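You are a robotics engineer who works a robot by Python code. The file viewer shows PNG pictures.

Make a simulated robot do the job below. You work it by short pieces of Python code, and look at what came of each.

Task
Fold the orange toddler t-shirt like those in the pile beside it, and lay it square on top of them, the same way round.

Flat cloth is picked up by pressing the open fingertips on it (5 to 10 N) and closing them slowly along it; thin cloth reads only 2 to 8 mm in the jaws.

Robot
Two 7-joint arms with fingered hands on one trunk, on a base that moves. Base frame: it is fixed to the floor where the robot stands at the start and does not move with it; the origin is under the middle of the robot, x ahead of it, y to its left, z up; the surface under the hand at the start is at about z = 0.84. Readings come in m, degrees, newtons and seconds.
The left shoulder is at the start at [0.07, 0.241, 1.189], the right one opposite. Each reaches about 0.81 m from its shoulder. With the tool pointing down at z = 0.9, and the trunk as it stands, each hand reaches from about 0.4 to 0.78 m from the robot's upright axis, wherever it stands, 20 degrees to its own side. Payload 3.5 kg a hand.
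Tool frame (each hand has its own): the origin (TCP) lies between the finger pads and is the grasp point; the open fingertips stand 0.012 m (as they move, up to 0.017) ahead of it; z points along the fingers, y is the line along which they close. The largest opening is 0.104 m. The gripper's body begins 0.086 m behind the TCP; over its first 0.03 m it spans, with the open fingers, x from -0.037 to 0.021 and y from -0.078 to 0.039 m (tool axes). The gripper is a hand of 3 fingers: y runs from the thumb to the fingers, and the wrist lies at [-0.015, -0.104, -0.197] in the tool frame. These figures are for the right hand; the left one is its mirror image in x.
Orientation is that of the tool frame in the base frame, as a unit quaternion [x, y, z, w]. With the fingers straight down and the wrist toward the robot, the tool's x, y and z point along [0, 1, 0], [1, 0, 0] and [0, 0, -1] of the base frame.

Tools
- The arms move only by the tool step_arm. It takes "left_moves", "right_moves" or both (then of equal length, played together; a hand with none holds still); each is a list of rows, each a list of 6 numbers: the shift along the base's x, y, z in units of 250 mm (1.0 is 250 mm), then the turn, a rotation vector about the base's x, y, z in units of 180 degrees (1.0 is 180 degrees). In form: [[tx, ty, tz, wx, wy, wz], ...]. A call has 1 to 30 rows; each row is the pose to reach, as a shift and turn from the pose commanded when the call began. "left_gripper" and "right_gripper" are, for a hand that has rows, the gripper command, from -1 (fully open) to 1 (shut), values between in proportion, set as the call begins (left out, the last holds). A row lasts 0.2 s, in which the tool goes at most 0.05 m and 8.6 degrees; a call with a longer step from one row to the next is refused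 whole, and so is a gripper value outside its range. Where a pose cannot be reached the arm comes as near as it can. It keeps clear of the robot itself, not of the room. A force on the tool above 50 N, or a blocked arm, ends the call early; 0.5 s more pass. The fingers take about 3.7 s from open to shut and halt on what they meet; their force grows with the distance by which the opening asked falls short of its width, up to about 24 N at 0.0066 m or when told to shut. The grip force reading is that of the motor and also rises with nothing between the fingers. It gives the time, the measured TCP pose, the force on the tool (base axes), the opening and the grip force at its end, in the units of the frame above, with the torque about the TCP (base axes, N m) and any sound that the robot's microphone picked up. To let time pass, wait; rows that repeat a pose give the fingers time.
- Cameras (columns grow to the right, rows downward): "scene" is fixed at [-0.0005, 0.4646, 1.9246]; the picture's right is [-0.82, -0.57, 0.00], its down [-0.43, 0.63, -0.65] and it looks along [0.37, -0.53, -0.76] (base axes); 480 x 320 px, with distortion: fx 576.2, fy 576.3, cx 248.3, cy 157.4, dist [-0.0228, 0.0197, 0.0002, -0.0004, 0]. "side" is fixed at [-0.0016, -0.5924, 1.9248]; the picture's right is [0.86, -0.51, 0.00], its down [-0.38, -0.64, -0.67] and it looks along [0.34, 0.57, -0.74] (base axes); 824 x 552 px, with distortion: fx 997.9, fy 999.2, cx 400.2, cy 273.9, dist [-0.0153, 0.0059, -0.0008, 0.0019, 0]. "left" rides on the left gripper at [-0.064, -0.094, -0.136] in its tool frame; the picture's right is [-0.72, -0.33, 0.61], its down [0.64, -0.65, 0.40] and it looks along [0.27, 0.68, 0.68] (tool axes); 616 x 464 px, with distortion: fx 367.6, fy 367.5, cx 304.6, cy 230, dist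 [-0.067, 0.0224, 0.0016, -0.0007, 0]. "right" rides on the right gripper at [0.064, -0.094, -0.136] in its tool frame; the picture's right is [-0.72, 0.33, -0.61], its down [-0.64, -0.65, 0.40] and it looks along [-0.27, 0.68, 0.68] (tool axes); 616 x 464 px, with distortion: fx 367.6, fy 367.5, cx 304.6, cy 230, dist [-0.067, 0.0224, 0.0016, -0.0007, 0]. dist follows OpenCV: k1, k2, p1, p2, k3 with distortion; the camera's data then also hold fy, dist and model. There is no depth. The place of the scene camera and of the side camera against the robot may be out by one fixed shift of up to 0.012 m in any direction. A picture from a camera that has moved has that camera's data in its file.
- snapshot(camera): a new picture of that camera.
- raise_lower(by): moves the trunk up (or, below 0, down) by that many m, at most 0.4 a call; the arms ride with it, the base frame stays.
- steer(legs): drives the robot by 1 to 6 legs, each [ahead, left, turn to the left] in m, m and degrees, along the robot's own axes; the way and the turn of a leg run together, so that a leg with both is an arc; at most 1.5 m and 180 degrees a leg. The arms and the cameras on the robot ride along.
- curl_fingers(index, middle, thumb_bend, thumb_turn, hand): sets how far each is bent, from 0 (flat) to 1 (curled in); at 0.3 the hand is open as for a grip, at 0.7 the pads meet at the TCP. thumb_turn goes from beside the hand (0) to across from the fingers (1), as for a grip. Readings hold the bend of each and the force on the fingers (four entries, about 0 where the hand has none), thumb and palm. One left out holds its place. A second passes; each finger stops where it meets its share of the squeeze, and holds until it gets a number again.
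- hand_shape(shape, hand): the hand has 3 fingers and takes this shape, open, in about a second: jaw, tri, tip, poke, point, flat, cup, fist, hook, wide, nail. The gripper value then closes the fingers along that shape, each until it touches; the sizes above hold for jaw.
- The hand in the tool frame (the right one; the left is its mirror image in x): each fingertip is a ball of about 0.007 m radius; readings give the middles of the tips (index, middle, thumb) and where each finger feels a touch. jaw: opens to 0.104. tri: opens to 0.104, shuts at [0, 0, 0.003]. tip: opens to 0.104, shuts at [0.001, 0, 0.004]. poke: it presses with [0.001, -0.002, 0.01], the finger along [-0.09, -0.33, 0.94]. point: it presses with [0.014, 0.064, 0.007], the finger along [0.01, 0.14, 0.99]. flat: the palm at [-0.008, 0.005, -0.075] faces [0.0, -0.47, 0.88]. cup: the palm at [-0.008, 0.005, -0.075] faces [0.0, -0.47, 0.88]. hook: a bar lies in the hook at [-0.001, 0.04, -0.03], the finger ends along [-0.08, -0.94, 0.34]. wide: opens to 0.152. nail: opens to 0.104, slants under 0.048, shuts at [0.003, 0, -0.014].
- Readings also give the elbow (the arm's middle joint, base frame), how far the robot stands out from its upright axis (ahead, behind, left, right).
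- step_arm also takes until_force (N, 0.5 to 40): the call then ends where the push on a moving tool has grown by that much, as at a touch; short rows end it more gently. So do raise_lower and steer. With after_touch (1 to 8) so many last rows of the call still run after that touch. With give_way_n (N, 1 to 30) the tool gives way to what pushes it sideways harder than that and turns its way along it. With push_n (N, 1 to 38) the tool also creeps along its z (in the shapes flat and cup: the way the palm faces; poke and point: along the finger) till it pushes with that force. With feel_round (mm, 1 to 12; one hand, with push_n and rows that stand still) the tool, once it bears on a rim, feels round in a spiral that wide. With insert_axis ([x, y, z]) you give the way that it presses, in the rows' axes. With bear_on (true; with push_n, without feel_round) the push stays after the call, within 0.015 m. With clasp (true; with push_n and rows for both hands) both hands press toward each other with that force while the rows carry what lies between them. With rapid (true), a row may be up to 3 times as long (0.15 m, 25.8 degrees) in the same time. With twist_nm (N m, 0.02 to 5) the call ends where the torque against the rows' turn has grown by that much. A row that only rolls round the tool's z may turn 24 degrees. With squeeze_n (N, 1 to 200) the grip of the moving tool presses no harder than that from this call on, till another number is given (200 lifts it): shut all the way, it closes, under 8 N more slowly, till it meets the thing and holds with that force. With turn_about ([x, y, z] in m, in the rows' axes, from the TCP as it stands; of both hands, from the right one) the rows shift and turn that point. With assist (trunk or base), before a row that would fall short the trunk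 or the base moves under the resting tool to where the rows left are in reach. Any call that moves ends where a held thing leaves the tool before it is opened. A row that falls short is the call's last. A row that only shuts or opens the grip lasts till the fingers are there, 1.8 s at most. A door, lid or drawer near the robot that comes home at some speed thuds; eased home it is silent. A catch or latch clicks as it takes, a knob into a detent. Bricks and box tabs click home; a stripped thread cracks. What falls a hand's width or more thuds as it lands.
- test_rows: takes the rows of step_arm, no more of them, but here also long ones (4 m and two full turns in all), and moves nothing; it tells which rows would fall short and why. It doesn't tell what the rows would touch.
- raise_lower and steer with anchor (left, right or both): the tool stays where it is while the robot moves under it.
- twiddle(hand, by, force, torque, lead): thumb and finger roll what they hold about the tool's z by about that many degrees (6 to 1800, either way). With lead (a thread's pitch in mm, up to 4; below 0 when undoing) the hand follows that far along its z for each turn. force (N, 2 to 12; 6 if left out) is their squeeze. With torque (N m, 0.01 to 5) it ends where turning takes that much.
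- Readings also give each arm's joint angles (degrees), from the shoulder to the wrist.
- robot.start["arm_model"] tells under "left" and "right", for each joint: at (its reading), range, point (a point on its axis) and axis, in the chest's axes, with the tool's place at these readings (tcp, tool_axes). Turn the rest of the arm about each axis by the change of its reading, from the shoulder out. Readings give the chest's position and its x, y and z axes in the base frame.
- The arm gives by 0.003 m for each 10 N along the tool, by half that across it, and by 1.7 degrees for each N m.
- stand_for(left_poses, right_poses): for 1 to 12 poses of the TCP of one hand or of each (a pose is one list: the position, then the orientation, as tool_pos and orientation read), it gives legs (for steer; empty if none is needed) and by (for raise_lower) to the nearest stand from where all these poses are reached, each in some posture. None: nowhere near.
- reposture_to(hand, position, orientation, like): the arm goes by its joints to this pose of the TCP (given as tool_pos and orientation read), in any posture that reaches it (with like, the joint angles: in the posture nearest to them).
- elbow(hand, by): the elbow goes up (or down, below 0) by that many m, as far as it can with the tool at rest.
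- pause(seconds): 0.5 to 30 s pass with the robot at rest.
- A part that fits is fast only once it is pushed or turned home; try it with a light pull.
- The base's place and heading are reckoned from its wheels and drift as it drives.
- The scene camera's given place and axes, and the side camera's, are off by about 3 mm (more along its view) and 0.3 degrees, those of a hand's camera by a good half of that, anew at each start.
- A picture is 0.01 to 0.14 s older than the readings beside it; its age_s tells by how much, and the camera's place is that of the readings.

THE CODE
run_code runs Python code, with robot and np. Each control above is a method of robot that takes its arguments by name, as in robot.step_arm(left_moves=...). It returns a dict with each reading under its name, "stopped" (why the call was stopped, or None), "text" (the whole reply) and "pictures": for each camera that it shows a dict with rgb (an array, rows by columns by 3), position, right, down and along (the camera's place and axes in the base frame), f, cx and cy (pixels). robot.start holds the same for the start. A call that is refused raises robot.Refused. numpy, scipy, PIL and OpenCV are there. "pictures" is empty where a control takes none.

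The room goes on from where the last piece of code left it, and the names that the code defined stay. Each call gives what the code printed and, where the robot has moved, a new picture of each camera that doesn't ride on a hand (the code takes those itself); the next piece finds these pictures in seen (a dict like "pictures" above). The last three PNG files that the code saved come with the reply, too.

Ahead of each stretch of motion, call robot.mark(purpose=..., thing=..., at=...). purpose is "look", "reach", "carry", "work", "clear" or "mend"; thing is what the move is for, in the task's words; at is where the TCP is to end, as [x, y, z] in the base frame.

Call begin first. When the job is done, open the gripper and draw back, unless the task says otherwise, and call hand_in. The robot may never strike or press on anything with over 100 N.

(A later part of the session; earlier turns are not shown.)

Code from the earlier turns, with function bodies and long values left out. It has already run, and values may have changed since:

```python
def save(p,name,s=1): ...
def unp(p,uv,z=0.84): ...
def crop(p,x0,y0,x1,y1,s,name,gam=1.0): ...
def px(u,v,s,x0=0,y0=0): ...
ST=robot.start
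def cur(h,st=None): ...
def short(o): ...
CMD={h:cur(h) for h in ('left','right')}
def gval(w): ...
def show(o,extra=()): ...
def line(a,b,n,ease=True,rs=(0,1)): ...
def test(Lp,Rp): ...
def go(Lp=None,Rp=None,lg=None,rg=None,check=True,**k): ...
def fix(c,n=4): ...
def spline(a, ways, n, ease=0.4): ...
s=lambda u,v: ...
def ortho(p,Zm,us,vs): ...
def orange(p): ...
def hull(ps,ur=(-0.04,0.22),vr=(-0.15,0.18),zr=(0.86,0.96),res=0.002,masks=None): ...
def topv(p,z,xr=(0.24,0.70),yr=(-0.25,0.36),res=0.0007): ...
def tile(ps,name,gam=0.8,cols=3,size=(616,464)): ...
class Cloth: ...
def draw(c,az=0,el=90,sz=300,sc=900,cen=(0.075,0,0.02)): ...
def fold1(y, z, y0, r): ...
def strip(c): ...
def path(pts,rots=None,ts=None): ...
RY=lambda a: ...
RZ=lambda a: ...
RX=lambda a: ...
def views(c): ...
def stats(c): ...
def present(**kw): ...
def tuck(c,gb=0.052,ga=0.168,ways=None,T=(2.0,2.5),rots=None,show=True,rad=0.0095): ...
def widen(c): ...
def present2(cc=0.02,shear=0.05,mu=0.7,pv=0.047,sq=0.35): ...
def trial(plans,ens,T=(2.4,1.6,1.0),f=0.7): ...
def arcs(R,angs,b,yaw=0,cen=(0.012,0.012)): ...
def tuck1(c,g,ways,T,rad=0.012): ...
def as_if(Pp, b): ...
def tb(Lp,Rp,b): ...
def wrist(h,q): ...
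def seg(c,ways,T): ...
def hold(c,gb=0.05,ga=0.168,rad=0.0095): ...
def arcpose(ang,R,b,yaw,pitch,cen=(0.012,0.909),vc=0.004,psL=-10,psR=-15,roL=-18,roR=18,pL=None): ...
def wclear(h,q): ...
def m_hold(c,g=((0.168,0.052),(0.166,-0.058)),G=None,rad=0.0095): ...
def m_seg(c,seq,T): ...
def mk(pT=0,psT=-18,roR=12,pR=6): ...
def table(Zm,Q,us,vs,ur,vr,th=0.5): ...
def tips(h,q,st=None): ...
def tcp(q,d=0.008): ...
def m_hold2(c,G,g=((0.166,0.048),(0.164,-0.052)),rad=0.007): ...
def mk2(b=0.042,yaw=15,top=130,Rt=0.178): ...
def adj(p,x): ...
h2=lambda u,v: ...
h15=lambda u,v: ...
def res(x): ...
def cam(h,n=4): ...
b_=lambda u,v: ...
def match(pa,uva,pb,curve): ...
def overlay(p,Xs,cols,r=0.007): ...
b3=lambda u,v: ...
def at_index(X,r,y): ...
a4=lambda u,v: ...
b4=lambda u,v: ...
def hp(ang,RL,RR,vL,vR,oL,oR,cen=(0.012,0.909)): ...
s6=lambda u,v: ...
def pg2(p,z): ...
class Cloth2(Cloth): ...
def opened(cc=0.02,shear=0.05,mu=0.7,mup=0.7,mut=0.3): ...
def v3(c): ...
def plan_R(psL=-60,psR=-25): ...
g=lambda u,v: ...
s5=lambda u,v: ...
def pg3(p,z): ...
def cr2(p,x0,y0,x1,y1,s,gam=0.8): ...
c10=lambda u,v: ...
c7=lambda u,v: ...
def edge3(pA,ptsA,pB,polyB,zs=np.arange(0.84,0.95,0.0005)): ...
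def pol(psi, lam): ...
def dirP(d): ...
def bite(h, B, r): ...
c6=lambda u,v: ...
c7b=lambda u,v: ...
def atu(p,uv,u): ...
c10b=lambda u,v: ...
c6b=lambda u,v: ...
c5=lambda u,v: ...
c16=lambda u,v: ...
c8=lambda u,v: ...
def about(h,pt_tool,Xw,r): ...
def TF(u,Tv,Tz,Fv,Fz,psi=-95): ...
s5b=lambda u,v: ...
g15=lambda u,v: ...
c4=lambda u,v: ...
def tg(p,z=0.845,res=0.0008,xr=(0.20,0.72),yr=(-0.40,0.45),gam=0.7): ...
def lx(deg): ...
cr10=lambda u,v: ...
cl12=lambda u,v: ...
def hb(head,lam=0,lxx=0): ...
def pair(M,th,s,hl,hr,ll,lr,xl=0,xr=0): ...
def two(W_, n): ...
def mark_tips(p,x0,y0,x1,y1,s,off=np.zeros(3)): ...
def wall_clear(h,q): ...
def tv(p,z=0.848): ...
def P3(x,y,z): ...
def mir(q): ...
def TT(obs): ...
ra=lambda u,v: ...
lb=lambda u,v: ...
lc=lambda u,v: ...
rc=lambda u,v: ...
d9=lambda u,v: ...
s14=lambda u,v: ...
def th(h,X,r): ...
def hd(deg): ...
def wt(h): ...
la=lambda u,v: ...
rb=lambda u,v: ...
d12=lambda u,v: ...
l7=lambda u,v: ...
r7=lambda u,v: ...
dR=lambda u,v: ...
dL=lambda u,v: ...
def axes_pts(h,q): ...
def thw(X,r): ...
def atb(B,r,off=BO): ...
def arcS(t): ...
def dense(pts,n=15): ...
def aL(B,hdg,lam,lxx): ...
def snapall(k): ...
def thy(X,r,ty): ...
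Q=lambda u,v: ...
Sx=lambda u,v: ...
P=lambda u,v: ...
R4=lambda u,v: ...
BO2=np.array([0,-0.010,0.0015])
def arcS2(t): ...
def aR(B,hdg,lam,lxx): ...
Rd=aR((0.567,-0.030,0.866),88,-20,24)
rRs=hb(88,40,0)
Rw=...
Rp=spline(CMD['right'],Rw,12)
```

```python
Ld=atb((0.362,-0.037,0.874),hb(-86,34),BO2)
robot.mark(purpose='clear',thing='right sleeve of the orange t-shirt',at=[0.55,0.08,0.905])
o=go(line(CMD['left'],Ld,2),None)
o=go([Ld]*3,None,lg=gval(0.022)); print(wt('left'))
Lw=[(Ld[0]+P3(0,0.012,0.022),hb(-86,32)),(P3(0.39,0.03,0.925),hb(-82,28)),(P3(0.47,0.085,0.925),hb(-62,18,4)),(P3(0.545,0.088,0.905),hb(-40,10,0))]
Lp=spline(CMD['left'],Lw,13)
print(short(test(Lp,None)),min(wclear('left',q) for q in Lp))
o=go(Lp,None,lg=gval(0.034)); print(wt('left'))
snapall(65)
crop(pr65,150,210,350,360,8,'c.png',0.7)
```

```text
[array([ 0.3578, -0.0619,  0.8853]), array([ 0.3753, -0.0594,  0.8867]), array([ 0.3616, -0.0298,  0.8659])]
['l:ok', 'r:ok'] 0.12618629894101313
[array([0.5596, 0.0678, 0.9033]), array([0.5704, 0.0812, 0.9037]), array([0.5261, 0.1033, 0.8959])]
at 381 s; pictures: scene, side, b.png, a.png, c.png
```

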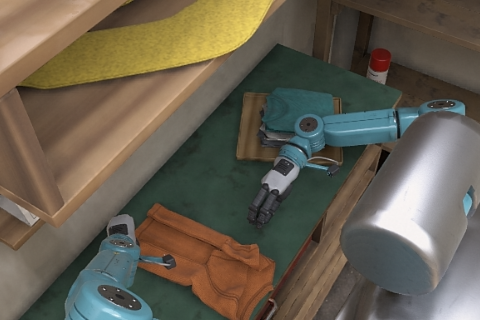

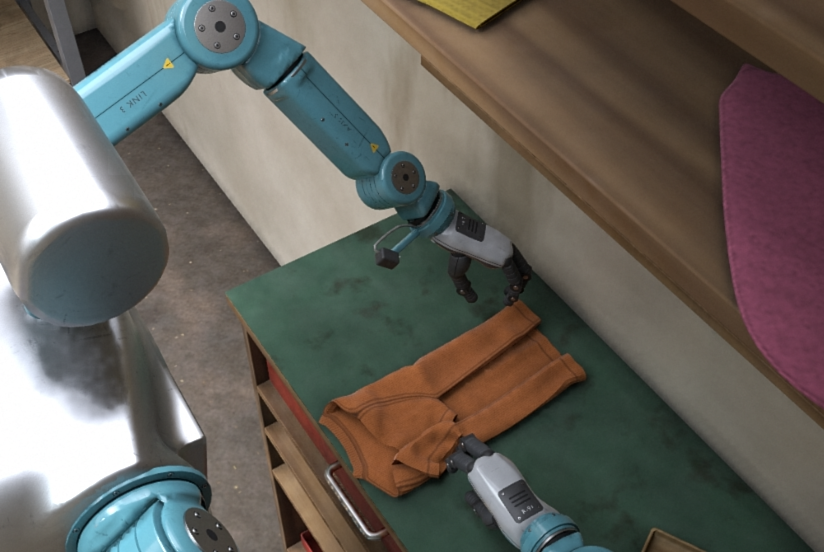

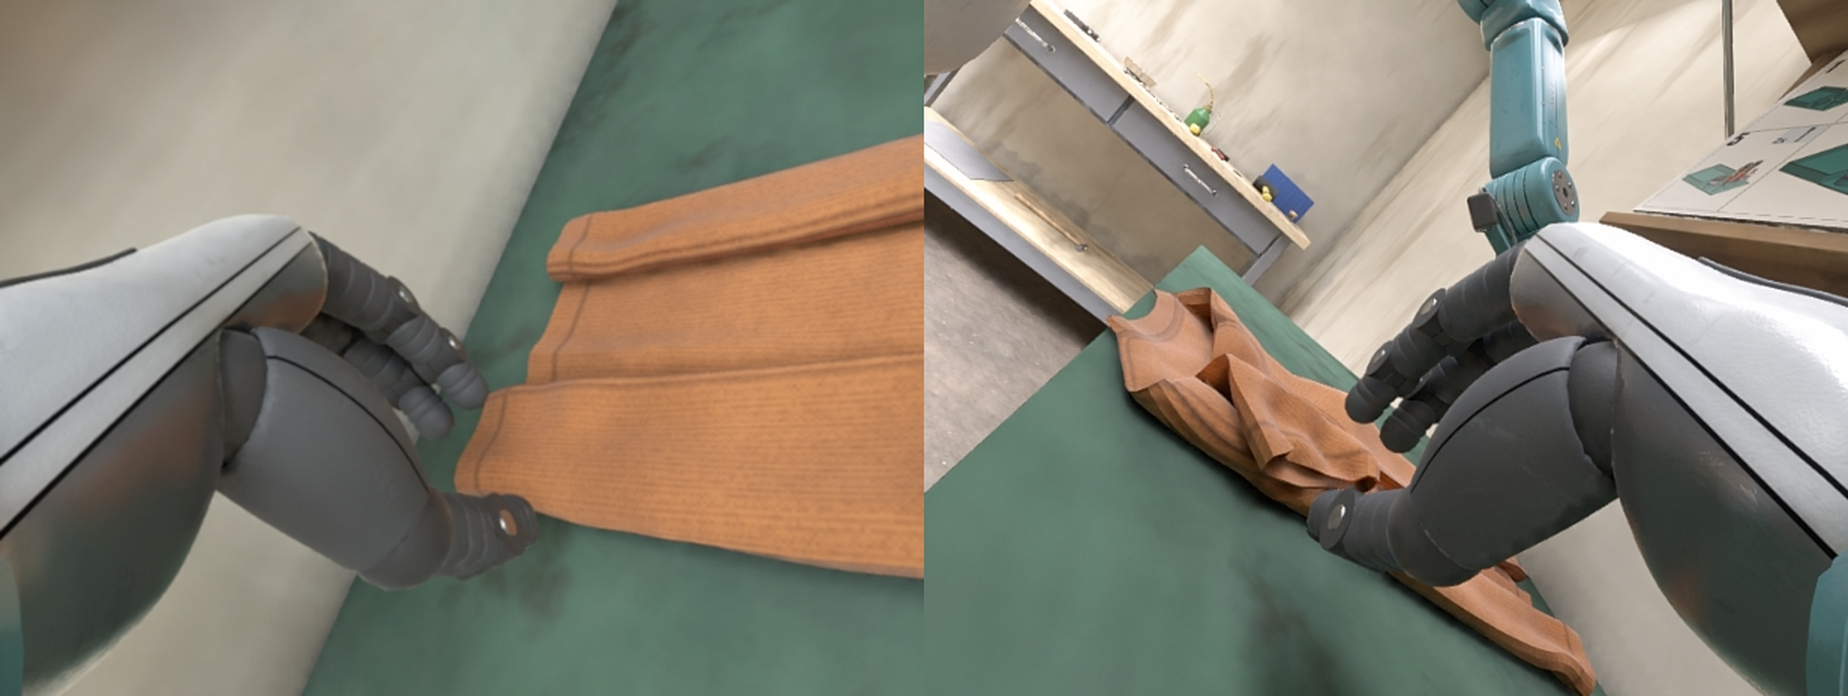

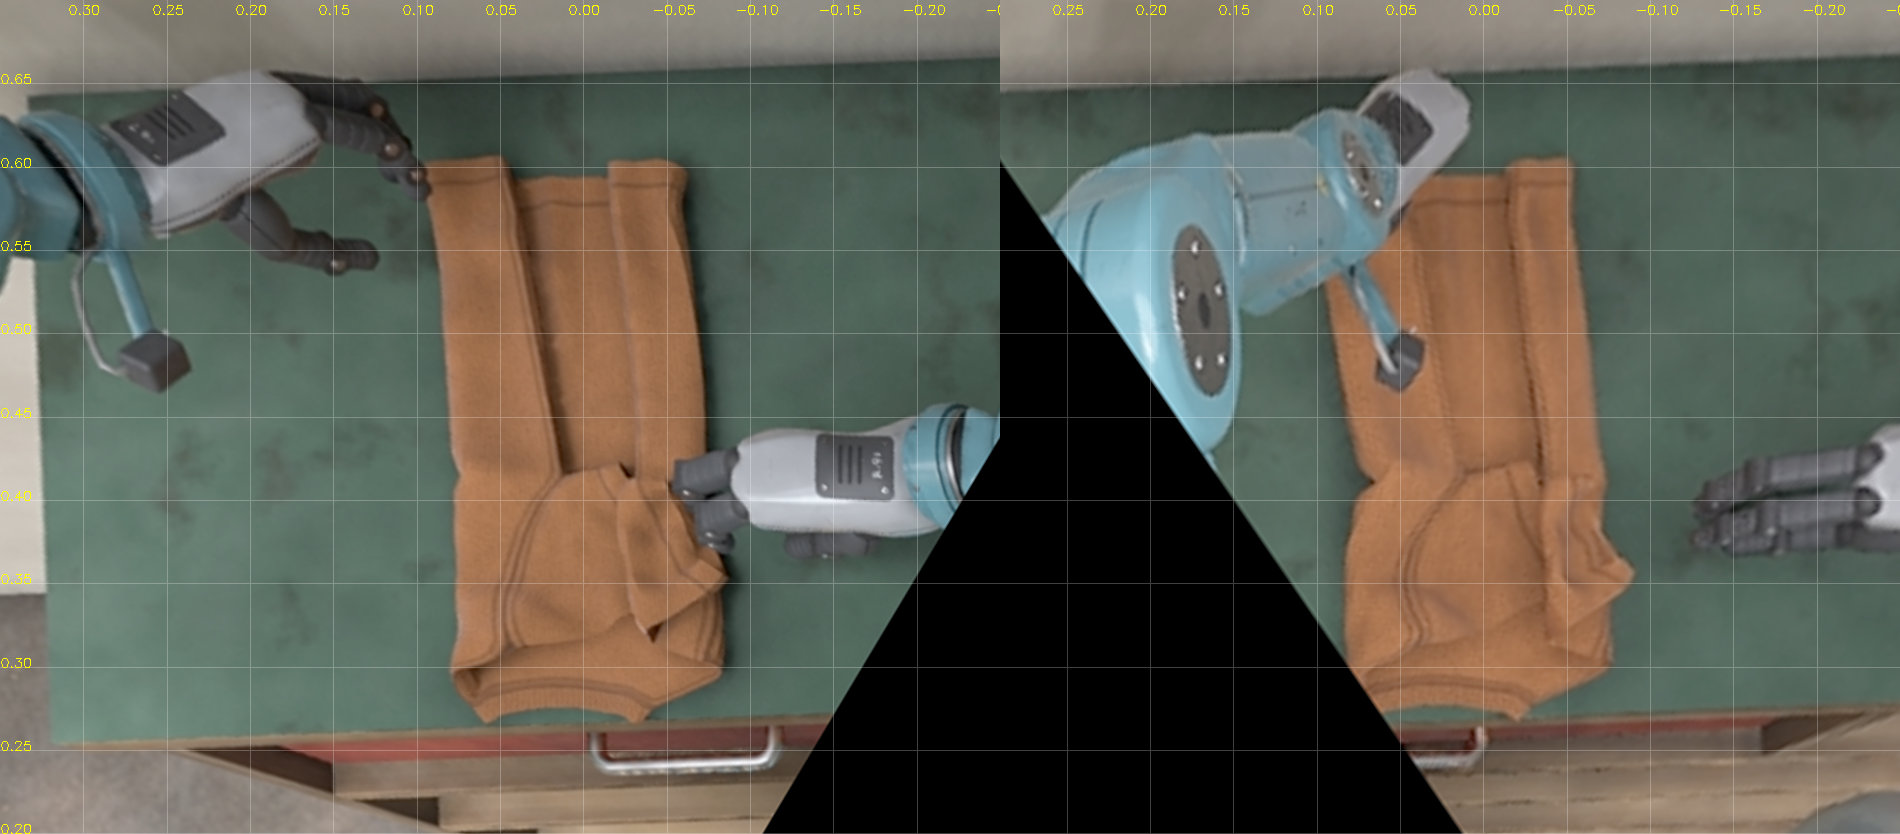

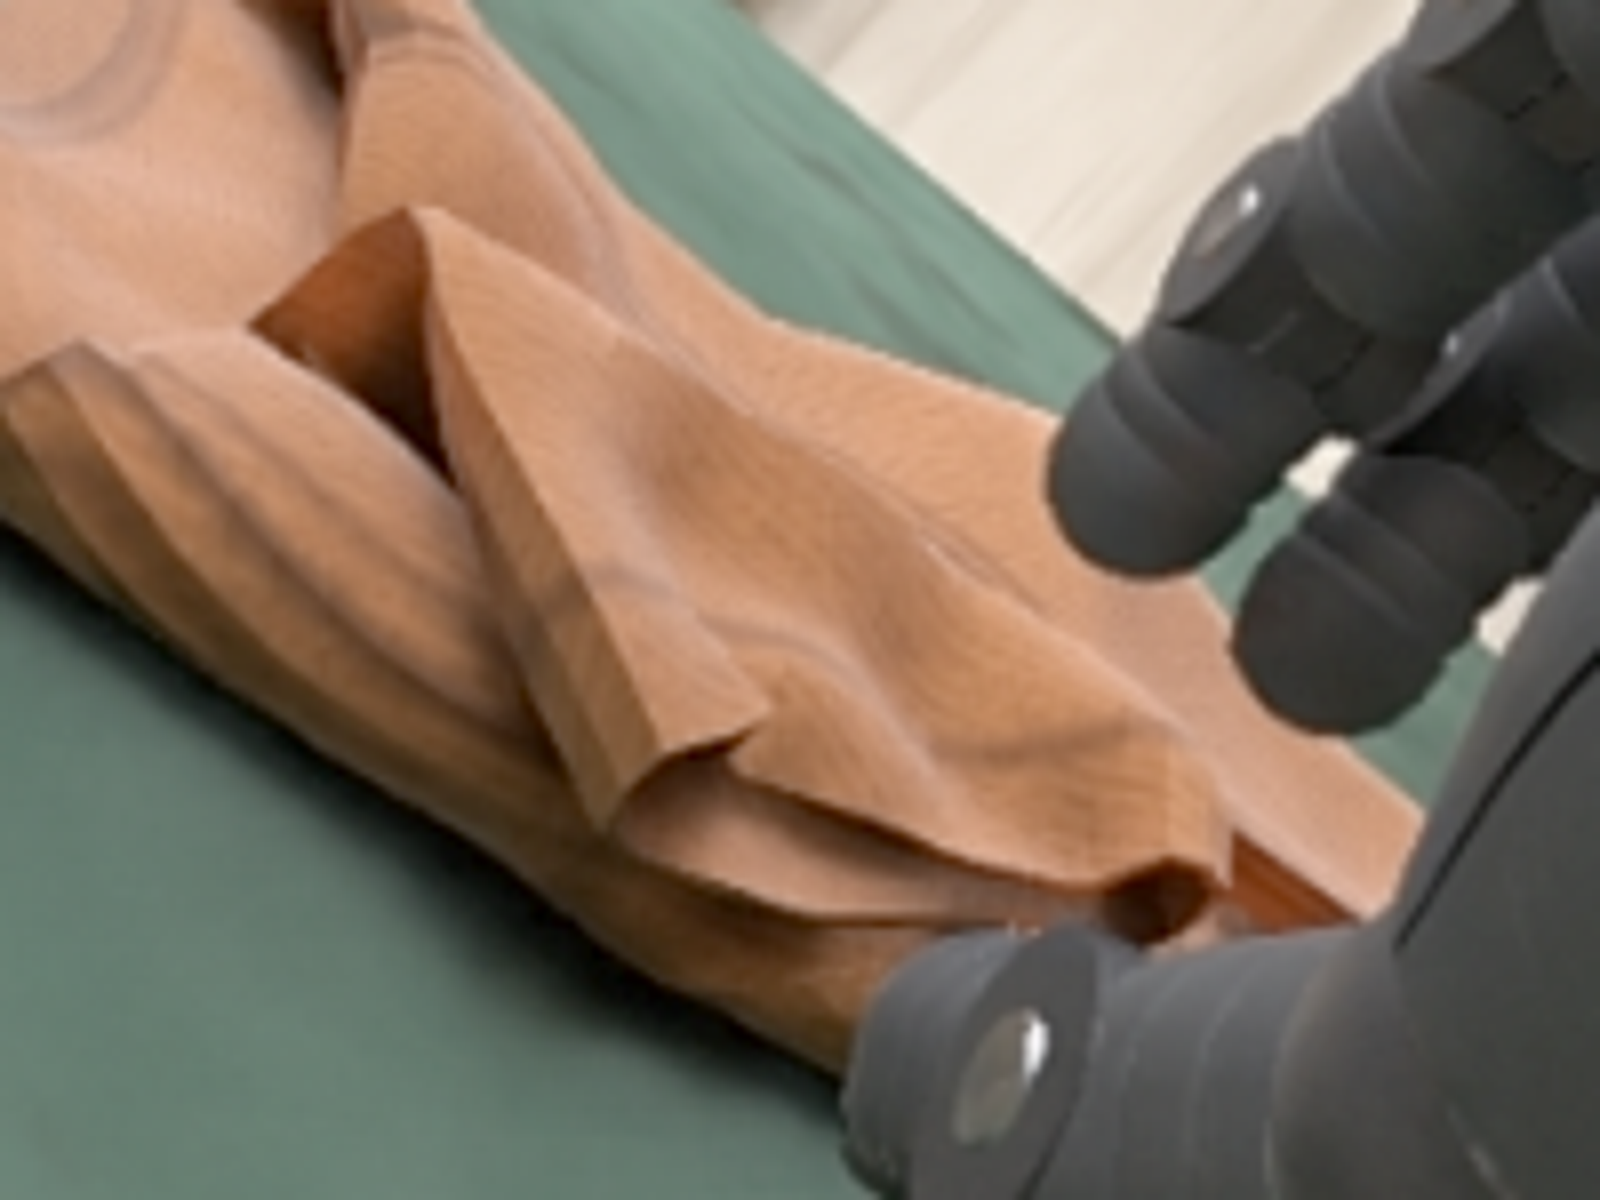

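```python
save(np.hstack([cr2(D65,385,420,475,500,10),cr2(S65,215,225,295,305,10)]),'c.png')
```

```text
at 381 s; pictures: c.png
```

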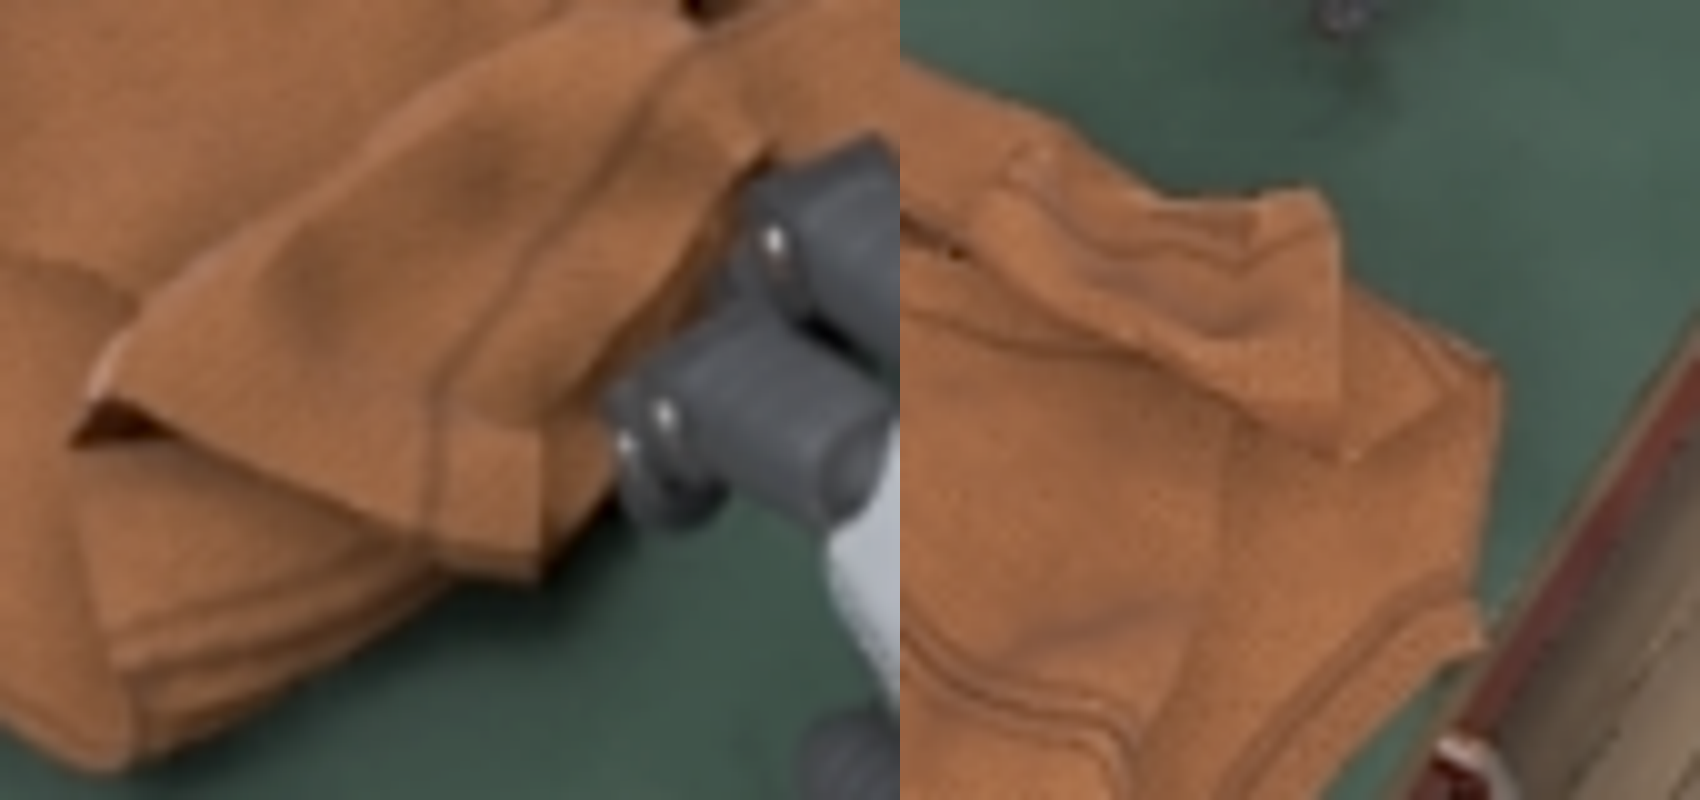

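```python
P=lambda u,v: px(u,v,8,150,210); Q=lambda u,v: px(u,v,10,385,420); Sx=lambda u,v: px(u-900,v,10,215,225)
print('tip low',TT([(pr65,P(600,828)),(D65,Q(535,582))]))
print('tip seam',TT([(pr65,P(665,760)),(D65,Q(540,550))]))
print('tip top',TT([(pr65,P(770,712)),(D65,Q(540,432))]))
print('low lip mid',TT([(pr65,P(820,915)),(D65,Q(620,480))]))
print('lower corner',TT([(pr65,P(1170,865)),(D65,Q(770,145))]))
print('pleat near',TT([(pr65,P(415,210)),(D65,Q(105,395))]))
print('stitch ridge',TT([(pr65,P(690,598)),(D65,Q(435,400))]))
print('pleat mid',TT([(D65,Q(330,170)),(S65,Sx(1090,335))]))
print('bulge',[np.round(unp(D65,[Q(400,630)],z)[0],4) for z in (0.848,0.852)],[np.round(unp(S65,[Sx(1400,315)],z)[0],4) for z in (0.852,0.856)])
```

```text
tip low (array([ 0.3521, -0.0868,  0.8552]), array([0.0011, 0.0011]))
tip seam (array([ 0.3524, -0.0868,  0.8623]), array([0.0013, 0.0013]))
tip top (array([ 0.3598, -0.0746,  0.8657]), array([0.0014, 0.0014]))
low lip mid (array([ 0.3695, -0.0816,  0.8576]), array([0.0006, 0.0006]))
lower corner (array([ 0.4034, -0.0564,  0.8701]), array([0.0026, 0.0026]))
pleat near (array([ 0.3165, -0.0462,  0.8711]), array([0.0005, 0.0005]))
stitch ridge (array([ 0.3516, -0.0644,  0.8656]), array([0.0012, 0.0012]))
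pleat mid (array([ 0.3658, -0.0284,  0.8647]), array([0.006, 0.006]))
bulge [array([ 0.3381, -0.0806,  0.848 ]), array([ 0.3368, -0.0825,  0.852 ])] [array([ 0.3253, -0.0763,  0.852 ]), array([ 0.3241, -0.0743,  0.856 ])]
at 381 s; pictures: none, as the robot has not moved
```

```python
CMD['right']=cur('right')
r1=hb(98,32)
W=[th('right',(0.362,-0.112,0.858),hb(94,38)),th('right',(0.362,-0.098,0.8505),hb(97,35)),th('right',(0.362,-0.088,0.8505),r1)]
Rp=spline(CMD['right'],W,7)
print(short(test(None,Rp)))
o=go(None,Rp); show(o); print(wt('right'))
pr66=cam('right'); D66=fix('side')
save(np.hstack([cr2(pr66,150,210,350,410,5)[:900,:900],cr2(D66,385,420,475,510,10)]),'c.png')
```

```text
['l:ok', 'r:ok']
t 383.3 stopped None
left [0.545, 0.088, 0.9031] F [-1.0, -0.4, -0.8] open 0.0348 gf 0.2 ff [0.0, 0.0, 0.1, 0.0, 0.0, 0.0] tips [[-0.0061, 0.0239, 0.004], [0.0111, 0.0237, 0.0036], [-0.0003, -0.0251, 0.0031]]
right [0.3599, -0.0719, 0.8637] F [-0.3, 1.0, 1.2] open 0.0253 gf 0.0 ff [0.1, 0.0, 0.0, 0.0, 0.0, 0.0] tips [[0.006, 0.0197, 0.0039], [-0.0112, 0.0198, 0.0039], [0.0001, -0.0213, 0.0027]]
[array([ 0.3514, -0.0541,  0.8709]), array([ 0.3685, -0.0517,  0.8709]), array([ 0.362 , -0.0883,  0.85  ])]
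at 383 s; pictures: scene, side, c.png
```

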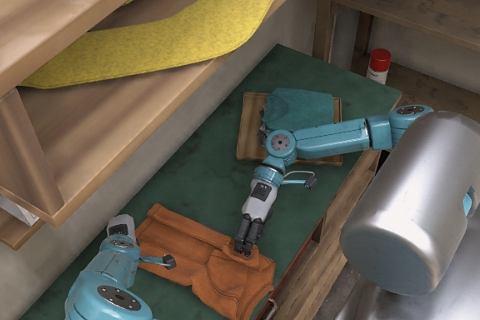

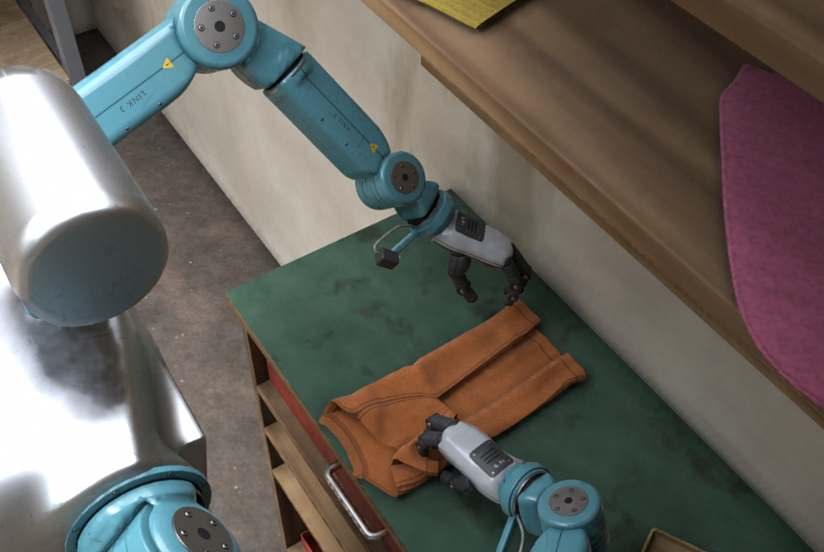

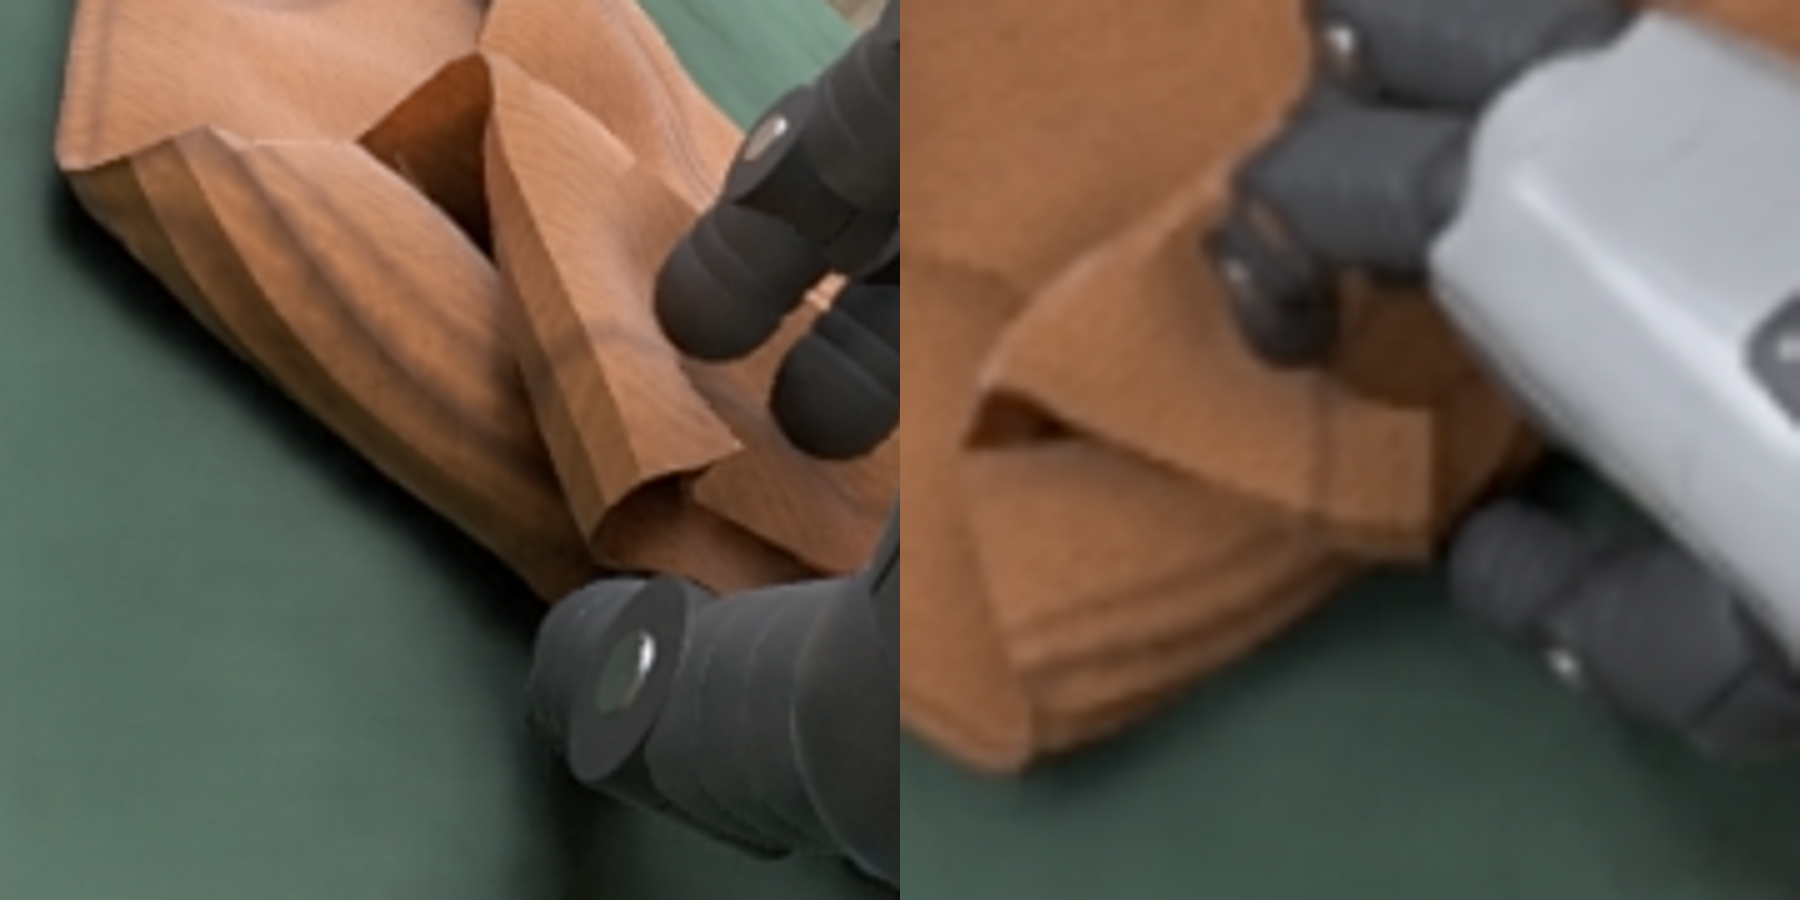

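```python
def thyR(X,r,ty): return (np.array(X,float)-r.apply([0,ty,0.003]),r)
Rp=[thyR((0.3615,-0.0883,0.850),hb(98,26),-0.019),thyR((0.361,-0.0883,0.8505),hb(98,28),-0.016),thyR((0.361,-0.088,0.852),hb(98,32),-0.013),thyR((0.361,-0.0875,0.854),hb(98,36),-0.0105),thyR((0.361,-0.087,0.8555),hb(98,39),-0.009)]
Rp+= [Rp[-1]]*3
o=go(None,Rp,rg=1); show(o); print(wt('right'))
pr67=cam('right'); D67=fix('side')
save(np.hstack([cr2(pr67,150,210,350,410,5)[:900,:900],cr2(D67,385,420,475,510,10)]),'c.png')
```

```text
t 385.3 stopped None
left [0.545, 0.088, 0.9031] F [-1.2, -0.3, -0.8] open 0.0348 gf 0.0 ff [0.1, 0.0, 0.1, 0.1, 0.0, 0.0] tips [[-0.0061, 0.0239, 0.004], [0.0111, 0.0237, 0.0036], [-0.0003, -0.0251, 0.0031]]
right [0.3604, -0.0819, 0.8633] F [0.1, 1.0, 1.7] open 0.0 gf 23.6 ff [0.0, 0.0, 0.0, 0.0, 0.0, 0.0] tips [[0.0074, 0.0018, 0.0042], [-0.0091, 0.0021, 0.0049], [0.0, -0.0088, 0.0043]]
[array([ 0.3525, -0.0789,  0.8612]), array([ 0.3687, -0.076 ,  0.8608]), array([ 0.3609, -0.086 ,  0.8544])]
at 385 s; pictures: scene, side, c.png
```

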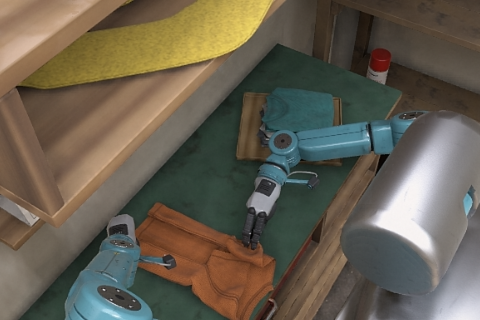

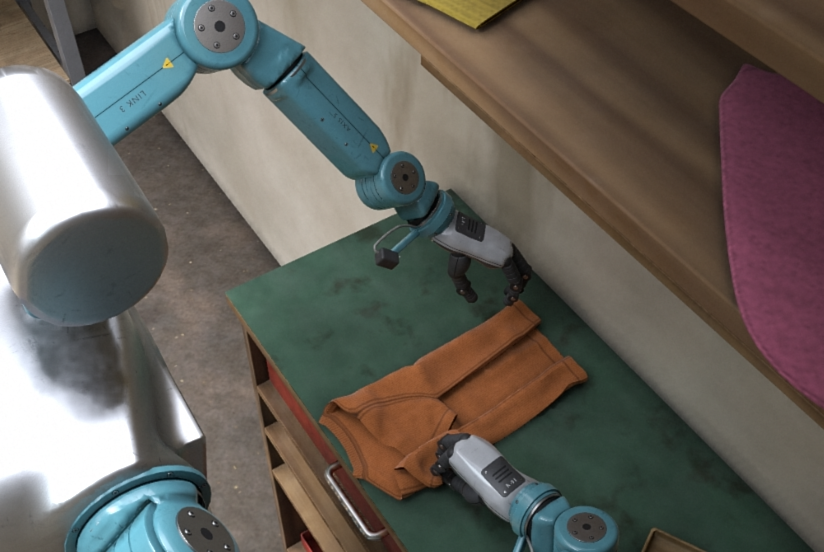

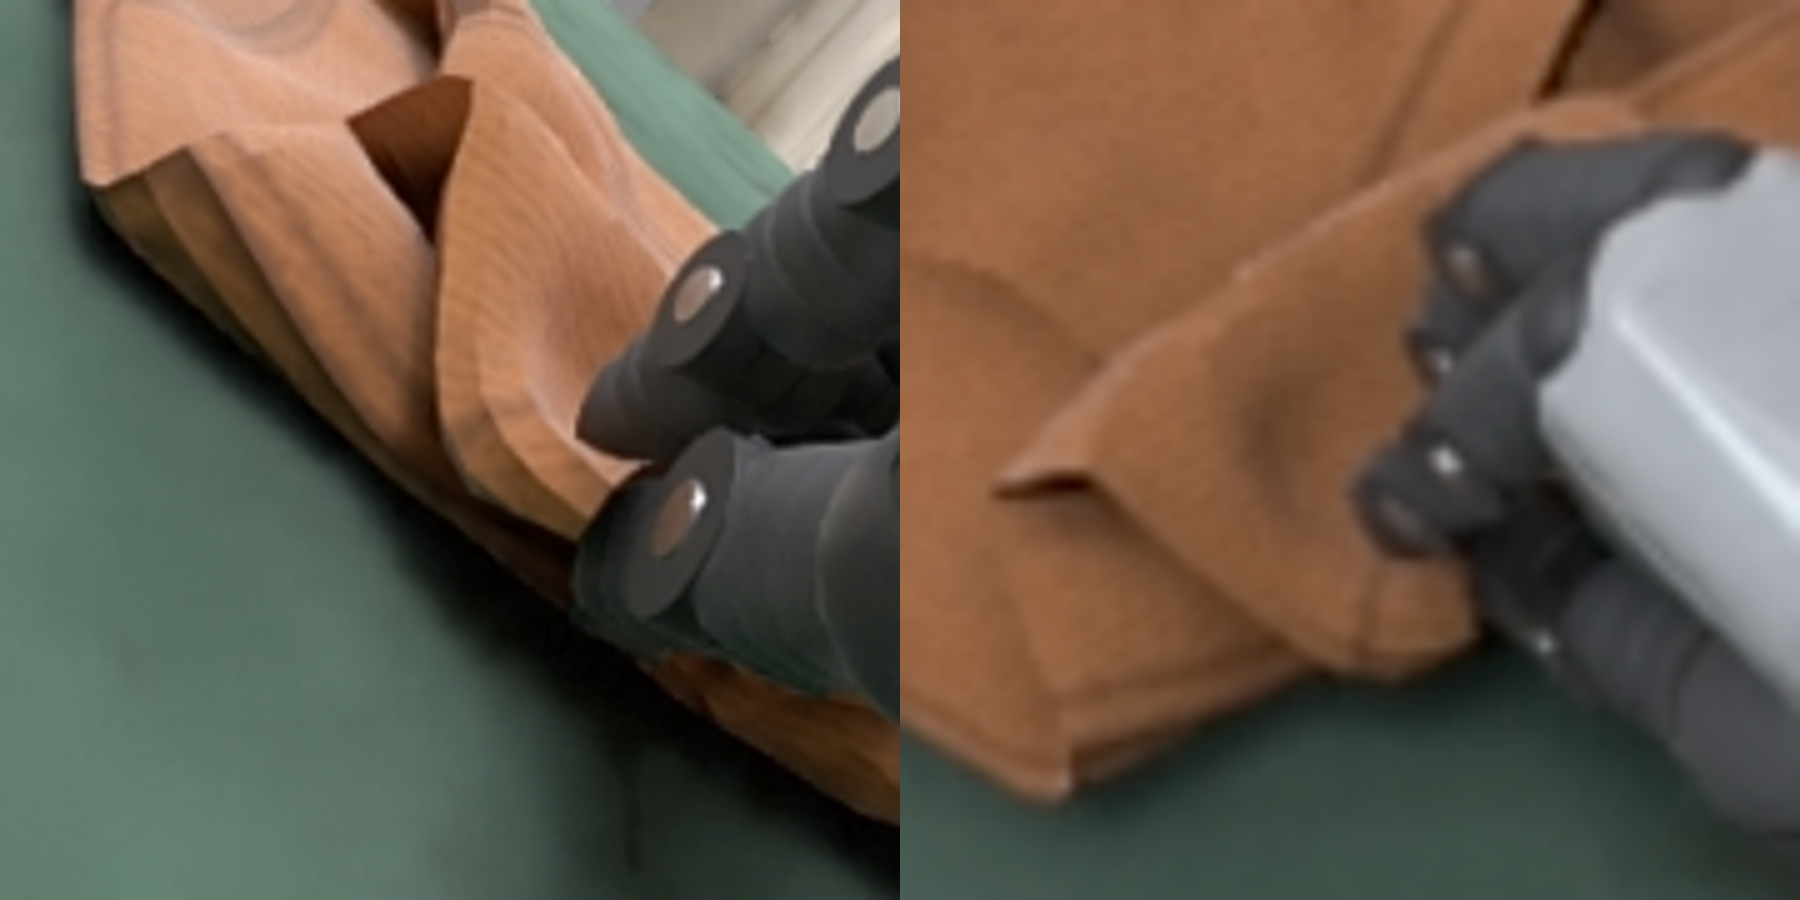

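```python
Rw=[aR((0.360,-0.081,0.872),97,36,0),aR((0.360,-0.075,0.897),95,28,0),aR((0.360,-0.058,0.922),93,16,0),aR((0.360,-0.035,0.930),91,6,0),aR((0.360,-0.014,0.924),90,-3,0)]
Rp=spline(CMD['right'],Rw,12)
robot.mark(purpose='work',thing='lay the right sleeve of the orange t-shirt flat across',at=[0.36,0.03,0.875])
o=go(None,Rp); show(o)
snapall(68)
```

```text
t 388.1 stopped None
left [0.545, 0.0882, 0.903] F [-0.4, -0.6, -1.0] open 0.0348 gf 0.1 ff [0.0, 0.1, 0.0, 0.1, 0.0, 0.1] tips [[-0.0061, 0.0239, 0.004], [0.0111, 0.0237, 0.0036], [-0.0003, -0.0251, 0.0031]]
right [0.3598, -0.0109, 0.927] F [0.0, 0.0, -0.1] open 0.0 gf 24.1 ff [0.1, 0.0, 0.0, 0.0, 0.0, 0.0] tips [[0.0073, 0.0016, 0.0044], [-0.0102, 0.0005, 0.004], [-0.001, -0.0097, 0.0045]]
at 388 s; pictures: scene, side, b.png, a.png
```

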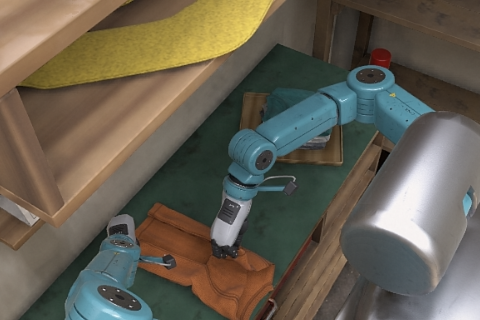

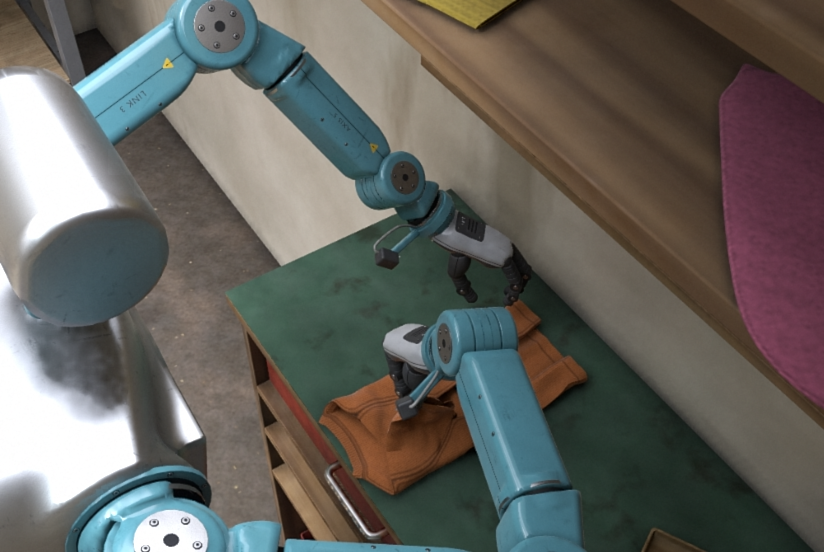

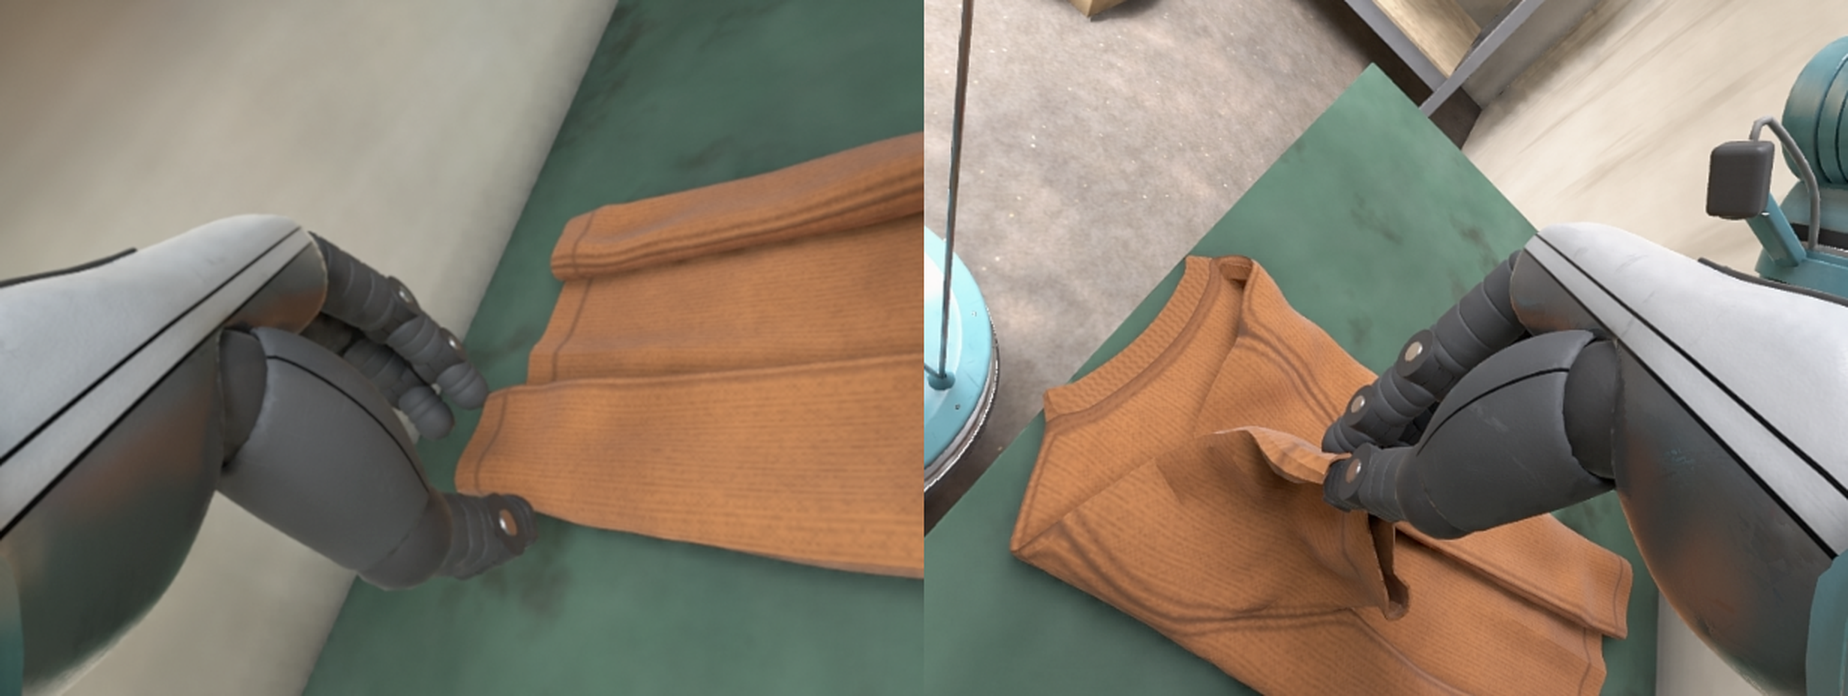

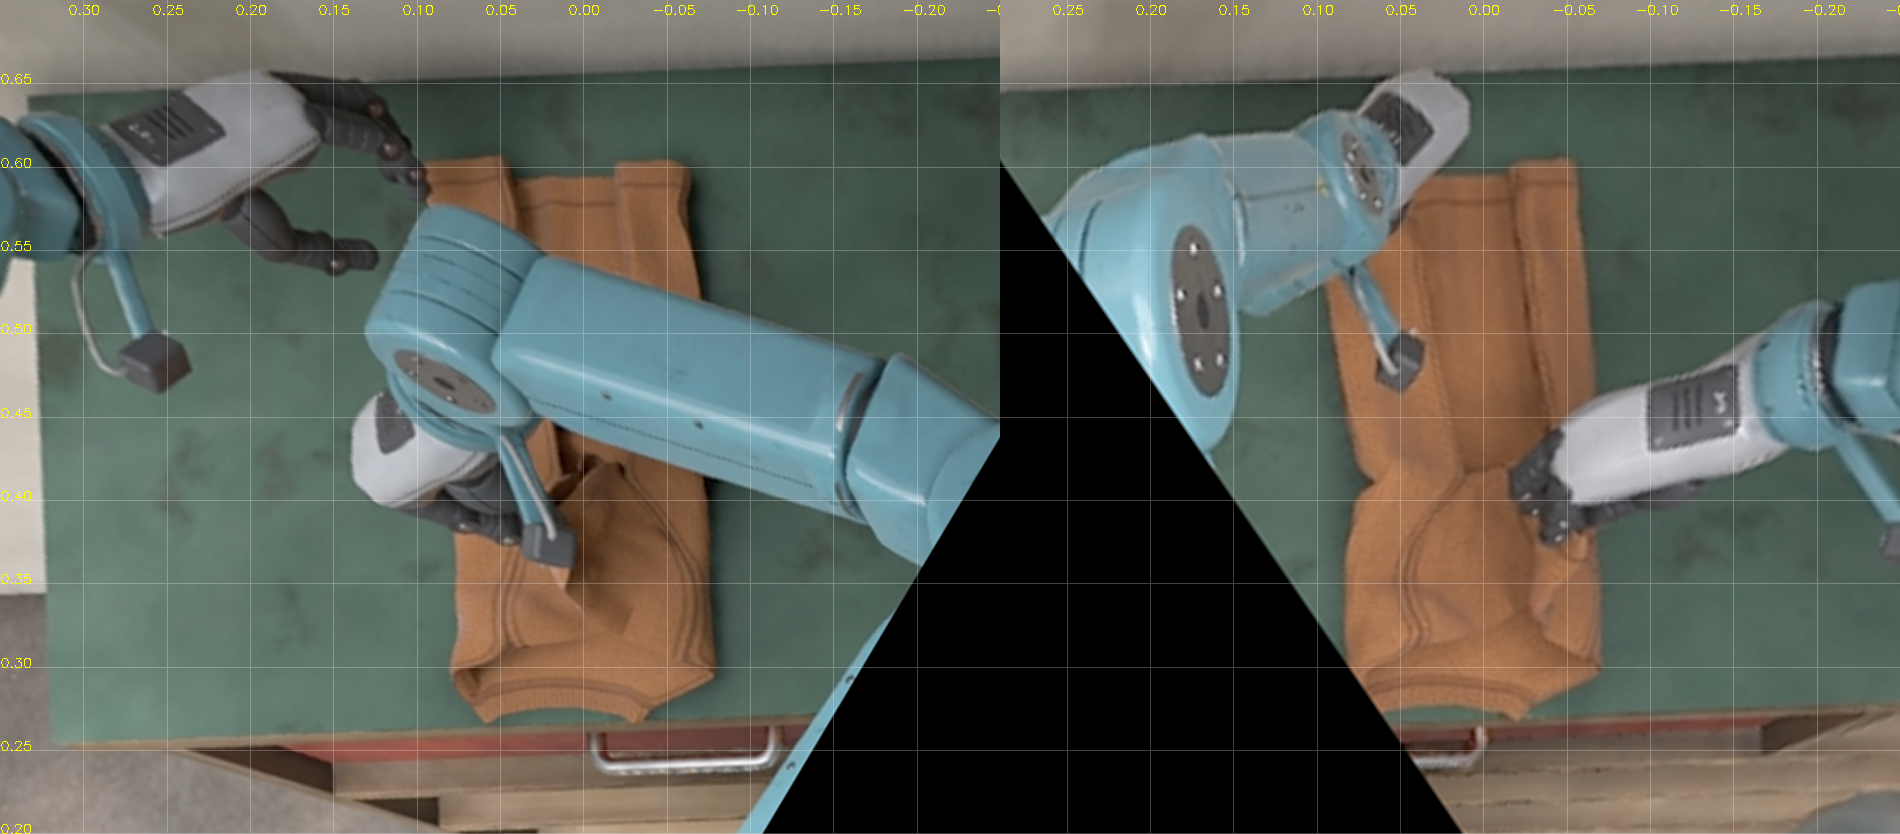

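```python
Rw=[aR((0.361,0.012,0.911),90,-10,0),aR((0.361,0.033,0.892),89,-16,0),aR((0.361,0.043,0.876),89,-20,0)]
Rp=spline(CMD['right'],Rw,8)
print(short(test(None,Rp)))
o=go(None,Rp); show(o)
snapall(69)
```

```text
['l:ok', 'r:ok']
t 390.0 stopped None
left [0.545, 0.088, 0.9031] F [-0.9, -0.6, -0.6] open 0.0348 gf 0.1 ff [0.0, 0.1, 0.0, 0.1, 0.0, 0.0] tips [[-0.0061, 0.0239, 0.004], [0.0111, 0.0237, 0.0036], [-0.0003, -0.0251, 0.0031]]
right [0.3615, 0.0472, 0.8785] F [-0.4, -1.5, -0.3] open 0.0 gf 23.9 ff [0.0, 0.0, 0.0, 0.0, 0.0, 0.1] tips [[0.0073, 0.0016, 0.0044], [-0.0102, 0.0005, 0.004], [-0.001, -0.0097, 0.0045]]
at 391 s; pictures: scene, side, b.png, a.png
```

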